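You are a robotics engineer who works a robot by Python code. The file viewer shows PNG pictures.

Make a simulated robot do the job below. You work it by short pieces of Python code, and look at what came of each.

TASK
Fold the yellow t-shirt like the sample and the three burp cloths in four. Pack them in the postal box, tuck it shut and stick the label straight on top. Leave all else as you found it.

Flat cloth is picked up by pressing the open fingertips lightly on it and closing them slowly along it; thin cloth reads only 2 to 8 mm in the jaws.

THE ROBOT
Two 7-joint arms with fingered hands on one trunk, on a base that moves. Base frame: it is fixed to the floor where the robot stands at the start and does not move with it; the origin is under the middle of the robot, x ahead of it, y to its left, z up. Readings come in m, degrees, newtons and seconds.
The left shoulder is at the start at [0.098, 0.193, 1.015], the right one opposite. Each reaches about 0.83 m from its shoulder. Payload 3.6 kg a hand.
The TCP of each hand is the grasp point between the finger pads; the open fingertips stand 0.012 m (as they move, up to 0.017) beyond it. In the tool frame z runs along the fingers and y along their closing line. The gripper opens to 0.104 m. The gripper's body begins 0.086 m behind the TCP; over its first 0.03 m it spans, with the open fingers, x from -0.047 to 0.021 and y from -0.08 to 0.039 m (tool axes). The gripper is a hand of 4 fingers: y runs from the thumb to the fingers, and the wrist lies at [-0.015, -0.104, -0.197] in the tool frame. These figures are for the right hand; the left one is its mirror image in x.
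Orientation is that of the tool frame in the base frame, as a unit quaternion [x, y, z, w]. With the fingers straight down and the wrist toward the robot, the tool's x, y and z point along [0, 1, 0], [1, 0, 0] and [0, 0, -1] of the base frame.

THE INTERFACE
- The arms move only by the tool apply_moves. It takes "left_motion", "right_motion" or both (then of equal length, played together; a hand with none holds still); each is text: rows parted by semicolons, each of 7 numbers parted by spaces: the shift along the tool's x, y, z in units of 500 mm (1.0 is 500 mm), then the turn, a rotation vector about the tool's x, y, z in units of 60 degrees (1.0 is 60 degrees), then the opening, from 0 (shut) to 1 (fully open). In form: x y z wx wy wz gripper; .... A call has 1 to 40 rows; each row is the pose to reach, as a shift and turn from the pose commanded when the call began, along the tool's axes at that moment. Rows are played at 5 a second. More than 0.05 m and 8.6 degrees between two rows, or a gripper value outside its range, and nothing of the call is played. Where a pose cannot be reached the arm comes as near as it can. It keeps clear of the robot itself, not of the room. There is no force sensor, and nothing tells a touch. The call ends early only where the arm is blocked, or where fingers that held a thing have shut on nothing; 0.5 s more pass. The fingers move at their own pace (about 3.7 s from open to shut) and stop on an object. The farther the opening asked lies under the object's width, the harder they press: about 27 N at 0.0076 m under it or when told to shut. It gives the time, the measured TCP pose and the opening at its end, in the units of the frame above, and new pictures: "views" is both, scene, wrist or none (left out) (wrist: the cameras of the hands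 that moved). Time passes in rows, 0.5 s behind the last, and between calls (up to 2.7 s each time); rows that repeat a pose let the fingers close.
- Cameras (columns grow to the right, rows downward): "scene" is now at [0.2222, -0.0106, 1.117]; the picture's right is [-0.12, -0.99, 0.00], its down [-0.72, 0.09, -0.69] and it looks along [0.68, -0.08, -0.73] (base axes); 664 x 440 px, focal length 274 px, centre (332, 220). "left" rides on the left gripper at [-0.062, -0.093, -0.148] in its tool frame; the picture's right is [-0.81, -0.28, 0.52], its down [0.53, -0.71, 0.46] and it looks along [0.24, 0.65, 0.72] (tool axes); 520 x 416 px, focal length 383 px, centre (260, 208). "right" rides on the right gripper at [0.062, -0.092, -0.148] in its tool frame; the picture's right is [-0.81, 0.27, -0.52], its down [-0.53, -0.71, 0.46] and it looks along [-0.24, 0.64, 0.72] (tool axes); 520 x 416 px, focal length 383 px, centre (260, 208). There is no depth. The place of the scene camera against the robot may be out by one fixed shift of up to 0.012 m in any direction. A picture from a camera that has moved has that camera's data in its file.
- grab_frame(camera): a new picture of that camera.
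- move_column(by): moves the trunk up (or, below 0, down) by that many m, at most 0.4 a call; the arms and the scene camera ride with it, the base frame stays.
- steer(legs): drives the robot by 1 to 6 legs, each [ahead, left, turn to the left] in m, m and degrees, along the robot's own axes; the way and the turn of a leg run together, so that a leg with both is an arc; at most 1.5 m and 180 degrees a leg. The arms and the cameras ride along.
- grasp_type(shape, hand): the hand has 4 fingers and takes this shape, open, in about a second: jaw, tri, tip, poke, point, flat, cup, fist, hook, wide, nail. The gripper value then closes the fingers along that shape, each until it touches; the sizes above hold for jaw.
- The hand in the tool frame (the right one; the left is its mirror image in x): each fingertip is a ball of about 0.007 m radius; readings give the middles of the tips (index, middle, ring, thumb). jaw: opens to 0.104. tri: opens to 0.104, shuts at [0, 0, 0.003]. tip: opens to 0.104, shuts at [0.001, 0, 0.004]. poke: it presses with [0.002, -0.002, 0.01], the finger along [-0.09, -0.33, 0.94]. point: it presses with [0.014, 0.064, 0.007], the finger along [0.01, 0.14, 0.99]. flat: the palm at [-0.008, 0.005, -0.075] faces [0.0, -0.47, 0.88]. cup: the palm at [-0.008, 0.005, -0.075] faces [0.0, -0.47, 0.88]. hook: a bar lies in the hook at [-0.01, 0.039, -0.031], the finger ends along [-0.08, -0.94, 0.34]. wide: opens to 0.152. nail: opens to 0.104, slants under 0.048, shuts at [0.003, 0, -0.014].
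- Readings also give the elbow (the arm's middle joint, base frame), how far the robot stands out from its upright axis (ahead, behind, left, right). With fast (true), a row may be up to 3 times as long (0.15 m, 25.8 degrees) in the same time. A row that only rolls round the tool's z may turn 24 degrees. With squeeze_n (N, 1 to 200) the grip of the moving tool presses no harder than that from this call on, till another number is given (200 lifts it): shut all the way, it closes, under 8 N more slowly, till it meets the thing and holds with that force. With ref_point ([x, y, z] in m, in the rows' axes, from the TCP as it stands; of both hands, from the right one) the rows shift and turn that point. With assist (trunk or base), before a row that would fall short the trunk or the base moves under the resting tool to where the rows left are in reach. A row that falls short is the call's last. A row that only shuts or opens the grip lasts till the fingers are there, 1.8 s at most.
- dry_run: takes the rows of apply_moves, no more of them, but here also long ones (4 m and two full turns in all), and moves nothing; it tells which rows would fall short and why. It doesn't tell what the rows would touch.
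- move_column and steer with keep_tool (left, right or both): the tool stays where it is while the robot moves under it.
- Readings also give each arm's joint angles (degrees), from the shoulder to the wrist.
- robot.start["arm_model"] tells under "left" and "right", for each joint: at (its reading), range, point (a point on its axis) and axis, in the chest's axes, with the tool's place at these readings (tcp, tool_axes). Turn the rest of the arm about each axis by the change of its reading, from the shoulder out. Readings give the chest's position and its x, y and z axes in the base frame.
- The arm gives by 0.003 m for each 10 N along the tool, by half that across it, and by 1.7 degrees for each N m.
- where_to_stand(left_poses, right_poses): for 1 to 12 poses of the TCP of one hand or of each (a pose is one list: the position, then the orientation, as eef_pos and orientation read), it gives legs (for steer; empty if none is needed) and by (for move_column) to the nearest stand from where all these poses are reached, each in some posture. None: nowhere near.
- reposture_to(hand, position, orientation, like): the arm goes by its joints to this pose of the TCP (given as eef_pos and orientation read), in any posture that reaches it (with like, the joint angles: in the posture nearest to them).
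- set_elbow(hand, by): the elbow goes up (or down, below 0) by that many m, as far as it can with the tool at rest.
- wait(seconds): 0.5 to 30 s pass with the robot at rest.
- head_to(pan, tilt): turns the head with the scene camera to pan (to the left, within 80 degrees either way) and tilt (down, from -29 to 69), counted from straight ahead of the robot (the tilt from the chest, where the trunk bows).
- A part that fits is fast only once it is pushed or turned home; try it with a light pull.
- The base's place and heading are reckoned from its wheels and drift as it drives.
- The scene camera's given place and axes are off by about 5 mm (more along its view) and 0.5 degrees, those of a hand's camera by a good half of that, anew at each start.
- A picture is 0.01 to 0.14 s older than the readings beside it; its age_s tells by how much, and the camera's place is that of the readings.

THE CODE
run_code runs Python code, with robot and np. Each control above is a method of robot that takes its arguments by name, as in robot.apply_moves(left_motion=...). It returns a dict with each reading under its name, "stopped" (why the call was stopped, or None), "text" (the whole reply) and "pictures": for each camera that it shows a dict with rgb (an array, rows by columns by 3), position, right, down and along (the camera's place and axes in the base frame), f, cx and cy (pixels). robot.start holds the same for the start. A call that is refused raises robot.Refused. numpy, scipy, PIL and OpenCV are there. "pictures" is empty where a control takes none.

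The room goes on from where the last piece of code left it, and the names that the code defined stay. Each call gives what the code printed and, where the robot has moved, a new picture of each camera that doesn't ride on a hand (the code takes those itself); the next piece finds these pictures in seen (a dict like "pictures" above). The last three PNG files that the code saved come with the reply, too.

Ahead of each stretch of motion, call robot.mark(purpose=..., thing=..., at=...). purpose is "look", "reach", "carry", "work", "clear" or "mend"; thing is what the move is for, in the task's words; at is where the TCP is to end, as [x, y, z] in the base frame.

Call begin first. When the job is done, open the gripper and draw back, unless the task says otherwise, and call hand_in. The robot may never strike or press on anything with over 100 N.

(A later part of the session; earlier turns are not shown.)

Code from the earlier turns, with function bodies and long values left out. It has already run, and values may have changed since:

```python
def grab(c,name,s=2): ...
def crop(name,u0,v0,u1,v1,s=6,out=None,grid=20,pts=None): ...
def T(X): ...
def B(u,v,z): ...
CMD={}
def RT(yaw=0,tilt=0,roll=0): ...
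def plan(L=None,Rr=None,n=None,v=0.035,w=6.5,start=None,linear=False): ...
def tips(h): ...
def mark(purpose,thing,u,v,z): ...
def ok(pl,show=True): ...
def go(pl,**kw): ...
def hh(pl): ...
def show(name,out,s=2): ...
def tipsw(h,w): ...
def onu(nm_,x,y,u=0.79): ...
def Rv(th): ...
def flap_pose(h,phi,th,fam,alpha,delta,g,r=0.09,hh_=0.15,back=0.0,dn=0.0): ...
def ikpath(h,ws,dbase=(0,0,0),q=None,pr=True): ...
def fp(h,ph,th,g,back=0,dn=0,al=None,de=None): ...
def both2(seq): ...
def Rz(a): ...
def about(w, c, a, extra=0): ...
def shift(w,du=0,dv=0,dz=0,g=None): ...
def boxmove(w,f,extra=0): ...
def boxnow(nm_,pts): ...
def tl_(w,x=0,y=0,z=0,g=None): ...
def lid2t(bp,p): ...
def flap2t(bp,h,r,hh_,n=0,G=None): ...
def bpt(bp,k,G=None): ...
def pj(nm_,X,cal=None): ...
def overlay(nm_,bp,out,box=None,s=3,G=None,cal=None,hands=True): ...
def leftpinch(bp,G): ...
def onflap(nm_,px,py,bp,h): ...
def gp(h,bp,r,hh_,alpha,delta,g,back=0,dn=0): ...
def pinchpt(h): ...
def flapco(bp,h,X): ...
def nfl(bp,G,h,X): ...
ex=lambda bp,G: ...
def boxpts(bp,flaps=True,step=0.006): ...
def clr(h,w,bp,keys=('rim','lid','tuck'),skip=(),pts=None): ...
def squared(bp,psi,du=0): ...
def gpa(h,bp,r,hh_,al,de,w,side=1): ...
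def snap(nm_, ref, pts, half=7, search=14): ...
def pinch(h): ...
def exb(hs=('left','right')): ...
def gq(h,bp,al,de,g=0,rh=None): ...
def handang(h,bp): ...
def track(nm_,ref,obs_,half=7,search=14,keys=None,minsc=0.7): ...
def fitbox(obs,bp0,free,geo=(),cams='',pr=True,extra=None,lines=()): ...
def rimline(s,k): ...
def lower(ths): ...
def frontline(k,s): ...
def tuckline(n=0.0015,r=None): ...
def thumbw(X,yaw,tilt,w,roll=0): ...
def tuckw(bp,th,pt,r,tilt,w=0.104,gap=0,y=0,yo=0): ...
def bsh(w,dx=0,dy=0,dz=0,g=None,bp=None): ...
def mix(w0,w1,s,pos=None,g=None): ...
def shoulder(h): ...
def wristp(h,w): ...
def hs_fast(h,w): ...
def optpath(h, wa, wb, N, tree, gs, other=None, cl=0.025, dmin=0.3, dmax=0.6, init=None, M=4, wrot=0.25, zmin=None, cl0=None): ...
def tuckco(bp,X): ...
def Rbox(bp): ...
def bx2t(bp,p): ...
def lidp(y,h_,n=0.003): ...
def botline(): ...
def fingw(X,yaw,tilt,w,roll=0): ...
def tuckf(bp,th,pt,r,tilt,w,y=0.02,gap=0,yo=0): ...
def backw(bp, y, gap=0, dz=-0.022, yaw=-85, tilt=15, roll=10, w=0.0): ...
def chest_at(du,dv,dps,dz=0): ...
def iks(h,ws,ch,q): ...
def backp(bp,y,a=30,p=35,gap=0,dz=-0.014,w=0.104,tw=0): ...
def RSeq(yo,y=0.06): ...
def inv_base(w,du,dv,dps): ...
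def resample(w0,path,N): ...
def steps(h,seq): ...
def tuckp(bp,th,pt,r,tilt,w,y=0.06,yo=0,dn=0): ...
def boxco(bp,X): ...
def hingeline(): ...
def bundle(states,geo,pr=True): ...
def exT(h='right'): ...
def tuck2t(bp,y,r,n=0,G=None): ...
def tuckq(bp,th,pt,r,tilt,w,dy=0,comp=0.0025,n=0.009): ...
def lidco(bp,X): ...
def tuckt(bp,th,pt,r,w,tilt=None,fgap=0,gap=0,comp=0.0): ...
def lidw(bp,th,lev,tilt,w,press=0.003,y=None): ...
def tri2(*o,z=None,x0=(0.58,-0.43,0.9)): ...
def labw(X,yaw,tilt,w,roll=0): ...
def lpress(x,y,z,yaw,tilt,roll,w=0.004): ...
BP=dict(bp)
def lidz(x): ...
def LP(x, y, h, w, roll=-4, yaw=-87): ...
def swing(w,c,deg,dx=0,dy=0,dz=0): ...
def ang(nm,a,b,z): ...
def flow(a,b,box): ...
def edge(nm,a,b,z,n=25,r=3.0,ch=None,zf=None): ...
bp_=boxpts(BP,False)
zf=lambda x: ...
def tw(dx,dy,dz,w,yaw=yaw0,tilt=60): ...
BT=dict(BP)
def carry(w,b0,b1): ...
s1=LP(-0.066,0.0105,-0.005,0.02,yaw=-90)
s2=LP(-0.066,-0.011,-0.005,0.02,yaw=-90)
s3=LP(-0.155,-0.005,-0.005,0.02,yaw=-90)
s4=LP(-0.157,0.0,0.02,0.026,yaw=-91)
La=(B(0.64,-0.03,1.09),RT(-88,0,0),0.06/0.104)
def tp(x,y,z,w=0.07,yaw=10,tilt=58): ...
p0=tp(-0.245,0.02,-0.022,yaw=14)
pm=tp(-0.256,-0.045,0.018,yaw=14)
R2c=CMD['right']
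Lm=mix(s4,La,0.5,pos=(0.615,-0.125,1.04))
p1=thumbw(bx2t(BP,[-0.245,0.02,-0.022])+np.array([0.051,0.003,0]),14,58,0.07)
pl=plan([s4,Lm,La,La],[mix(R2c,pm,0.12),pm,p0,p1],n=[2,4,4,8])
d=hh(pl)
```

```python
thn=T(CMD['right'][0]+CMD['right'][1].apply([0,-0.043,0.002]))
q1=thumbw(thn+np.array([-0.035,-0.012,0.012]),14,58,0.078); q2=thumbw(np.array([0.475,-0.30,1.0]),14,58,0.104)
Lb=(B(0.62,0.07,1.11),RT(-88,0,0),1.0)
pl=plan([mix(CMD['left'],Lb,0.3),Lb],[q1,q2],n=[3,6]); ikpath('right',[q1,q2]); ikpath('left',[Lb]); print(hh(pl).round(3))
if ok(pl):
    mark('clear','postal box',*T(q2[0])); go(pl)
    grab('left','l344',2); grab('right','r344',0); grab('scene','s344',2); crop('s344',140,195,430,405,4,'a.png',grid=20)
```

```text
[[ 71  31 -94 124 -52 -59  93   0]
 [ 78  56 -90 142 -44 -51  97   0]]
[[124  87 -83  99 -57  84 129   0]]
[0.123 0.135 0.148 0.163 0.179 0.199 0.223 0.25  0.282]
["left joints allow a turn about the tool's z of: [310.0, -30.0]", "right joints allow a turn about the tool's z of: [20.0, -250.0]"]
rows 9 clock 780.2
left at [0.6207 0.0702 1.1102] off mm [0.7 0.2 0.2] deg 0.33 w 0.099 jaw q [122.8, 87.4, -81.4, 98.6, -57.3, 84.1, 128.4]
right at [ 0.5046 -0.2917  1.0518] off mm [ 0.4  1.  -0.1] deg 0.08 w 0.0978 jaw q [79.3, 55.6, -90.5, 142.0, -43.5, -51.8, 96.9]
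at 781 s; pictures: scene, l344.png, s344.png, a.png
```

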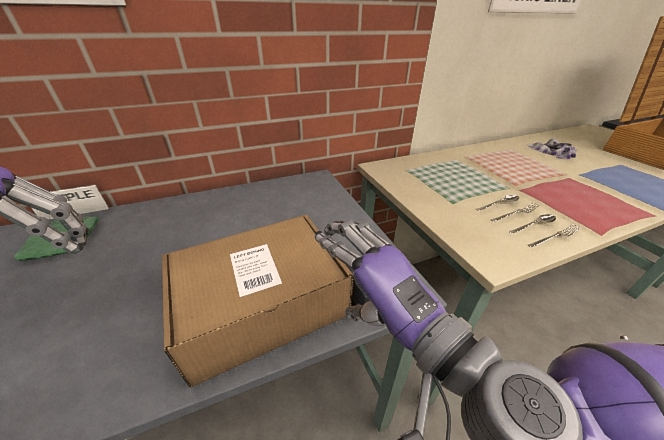

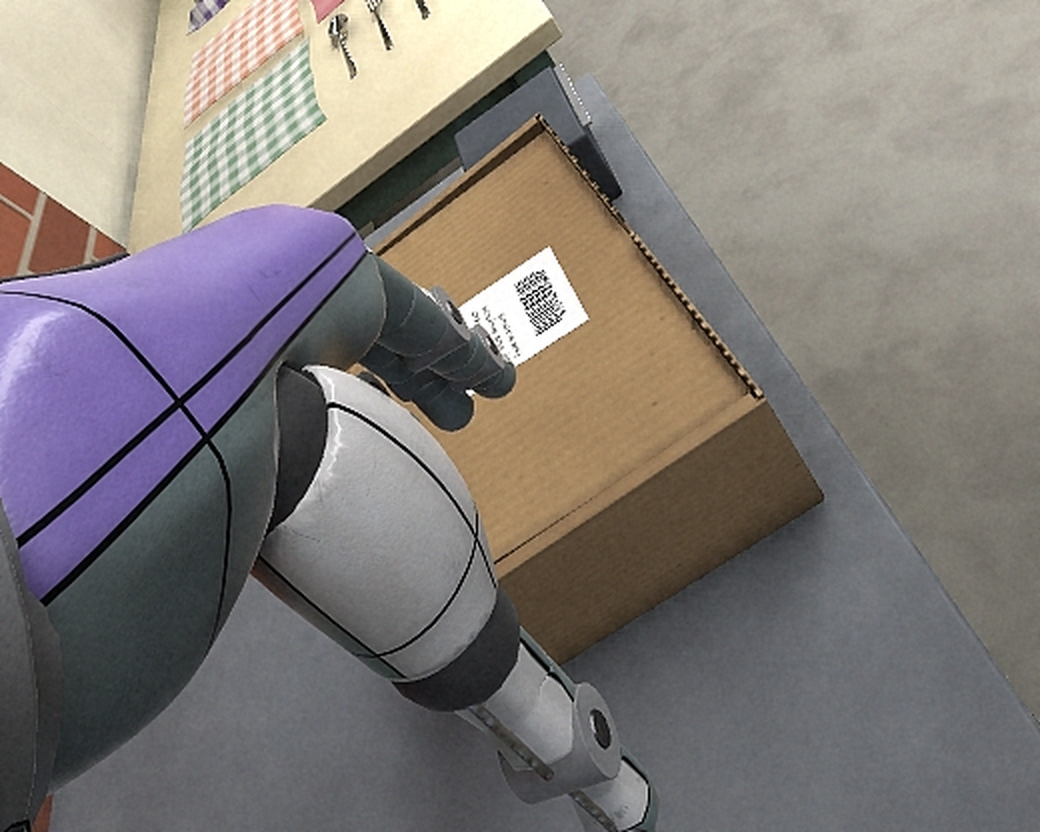

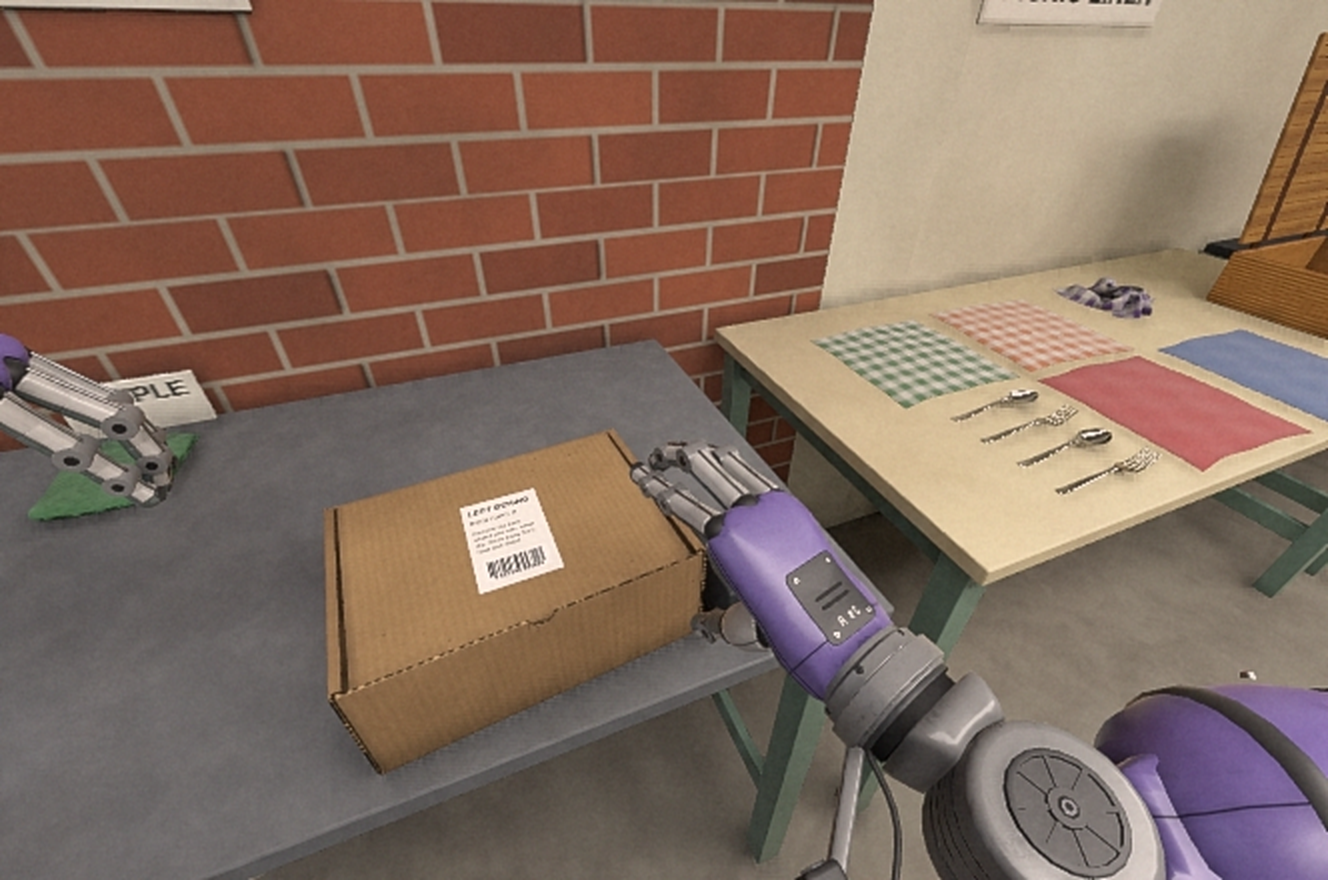

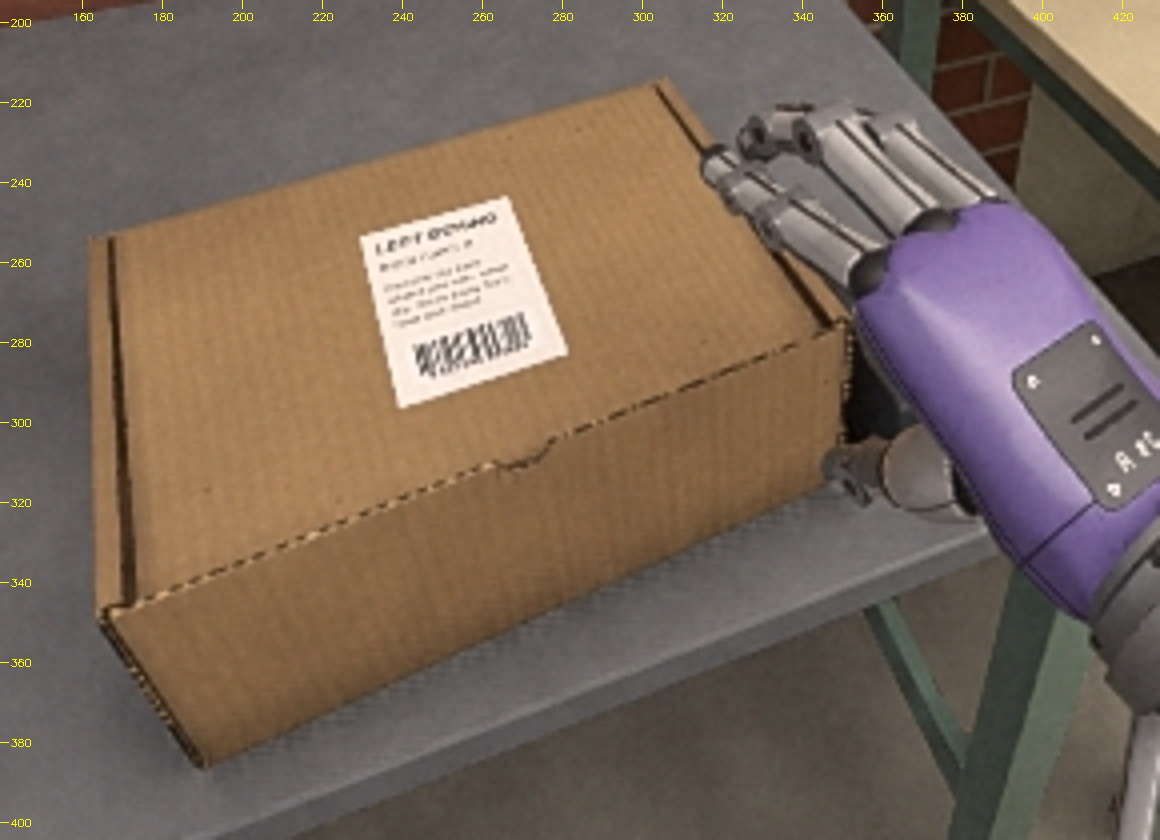

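```python
obs=[('s344','FL',164,347.5),('s344','FbL',190.3,386.3),('s344','BL',161.2,254),('s344','BR',305.7,213.7),('l343','FL',462,270),('l343','FbL',478.5,314),('l343','FR',295.5,73)]
bp,_,_=fitbox(obs,BP,['u','v','psi']); BP.update(bp); bp_=boxpts(BP,False)
zf=lambda x:lidz(x)+0.0005
print('hinge',edge('s344',(172,250.7),(298,215.7),0.949,n=60))
for k,a,b in(('far',(232,252.4),(264,243.6)),('left',(229.7,256),(238,293)),('near',(242,295.3),(278,283.6)),('right',(267.3,246),(279.7,279.5))): print(k,edge('s344',a,b,0.946,zf=zf,r=2))
for k,o in(('NL',(('s344',238.8,296.2),('l343',333.3,203.5),('l344',294.3,159.5))),('NR',(('s344',281,282.5),('l344',275.3,122.8))),('FL',(('s344',229,253.2),('l343',238.3,261.5)))):
    X=tri2(*o,x0=(0.65,-0.18,0.945)); b=boxco(BP,X[0]); print(k,b.round(4),X[1],round(b[2]-lidz(b[0]),4))
print(clr('right',CMD['right'],BP,('rim','lid'),pts=bp_),clr('left',CMD['left'],BP,('rim','lid'),pts=bp_))
show('scene0','b.png'); crop('l343',225,140,345,275,7,'a.png',grid=0)
```

```text
{'u': 0.7863, 'v': -0.1838, 'psi': 5.2264, 'th': 91.929, 'pl': 89.9557, 'pr': 89.7413, 'pt': 90.0}
[('s344', 'FL', [0.7, 3.1]), ('s344', 'FbL', [-0.1, 1.7]), ('s344', 'BL', [1.5, 1.8]), ('s344', 'BR', [2.9, 0.9]), ('l343', 'FL', [-0.5, 1.6]), ('l343', 'FbL', [0.0, 0.9]), ('l343', 'FR', [-3.7, -1.3])]
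hinge (np.float64(5.16), array([0.0001, 0.0118, 0.003 ]), 0.277, 0.33)
far (np.float64(2.65), array([-0.059 ,  0.001 ,  0.0015]), 0.066, 0.16)
left (np.float64(2.8), array([-0.1161,  0.0418, -0.0004]), 0.1, 0.12)
near (np.float64(2.7), array([-0.1743,  0.0074, -0.0024]), 0.065, 0.07)
right (np.float64(2.75), array([-0.1198, -0.0348, -0.0005]), 0.098, 0.07)
NL [-0.1734  0.0453 -0.0023] 1.1 0.0005
NR [-0.1774 -0.0299 -0.0028] 1.5 0.0002
FL [-0.0634  0.0413  0.0046] 1.6 0.0037
{'rim': (0.104, 30), 'lid': (0.113, 30)} {'rim': (0.16, 10), 'lid': (0.171, 10)}
at 781 s; pictures: b.png, a.png
```

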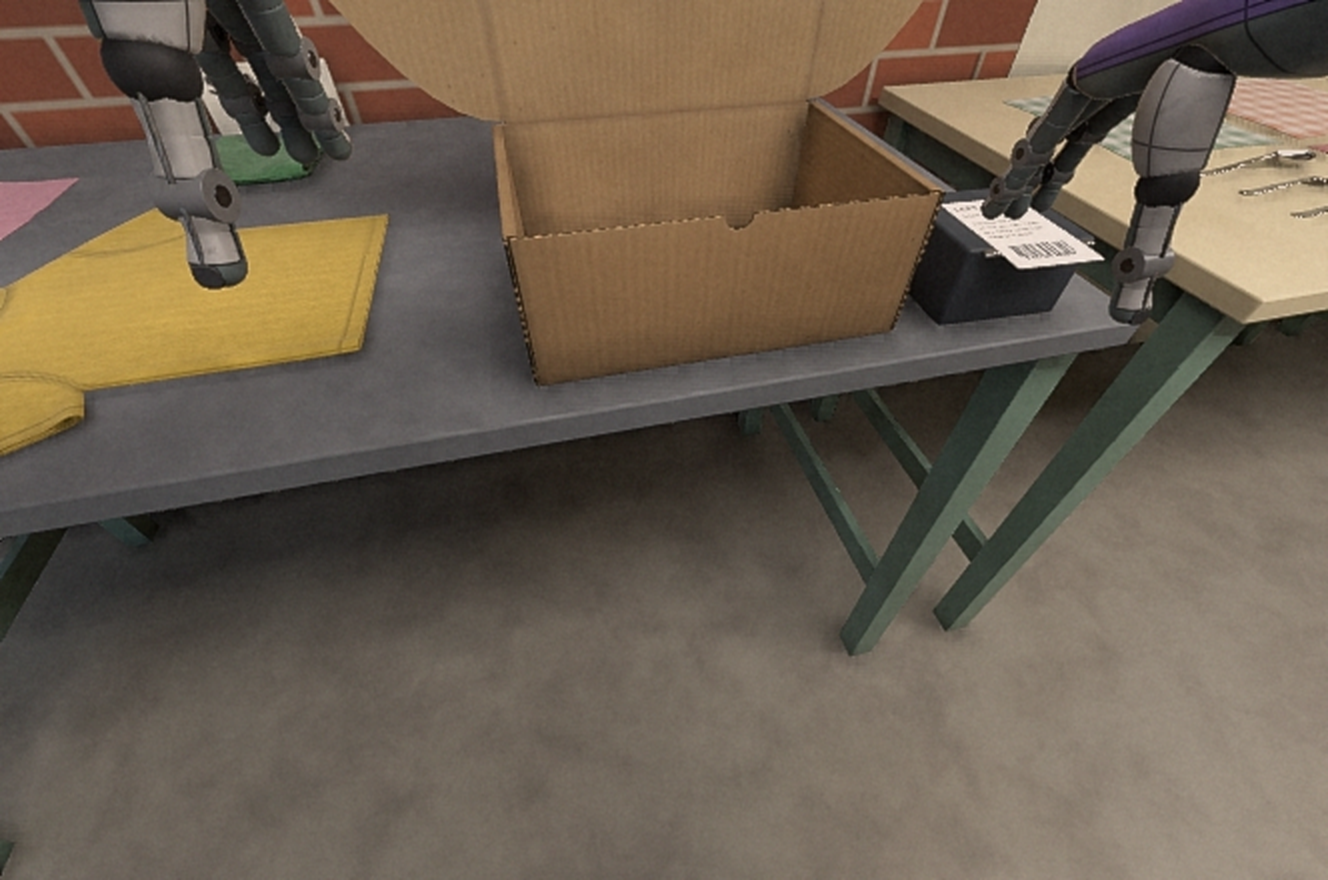

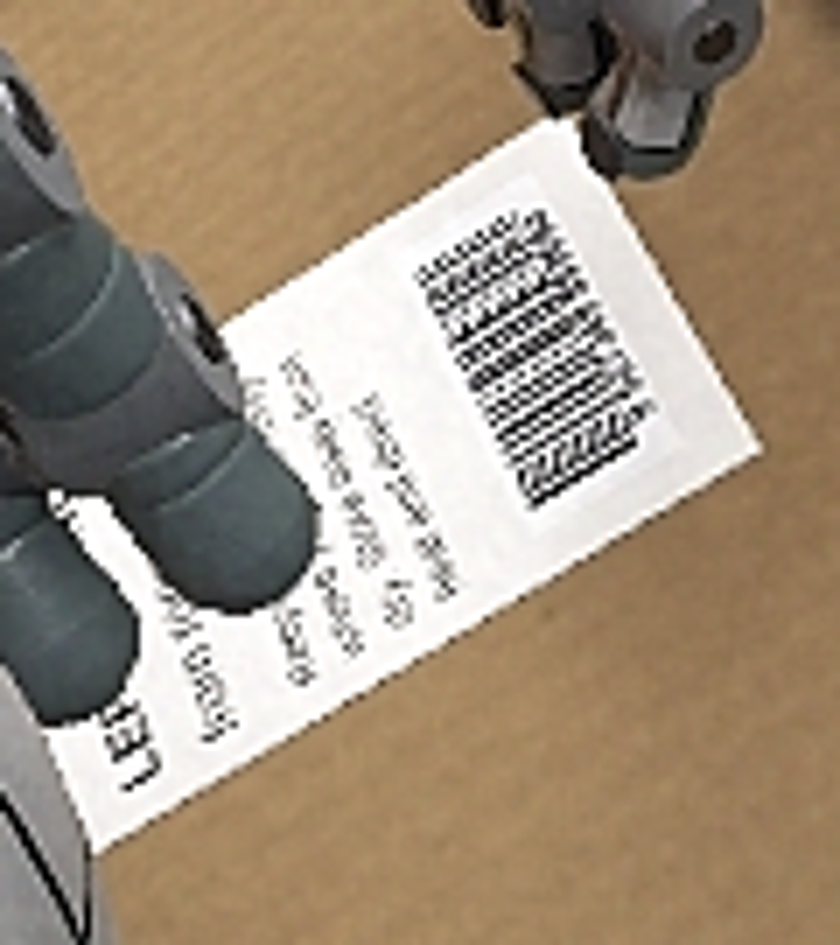

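Request:
hand_in()

```text
Handed in.
```

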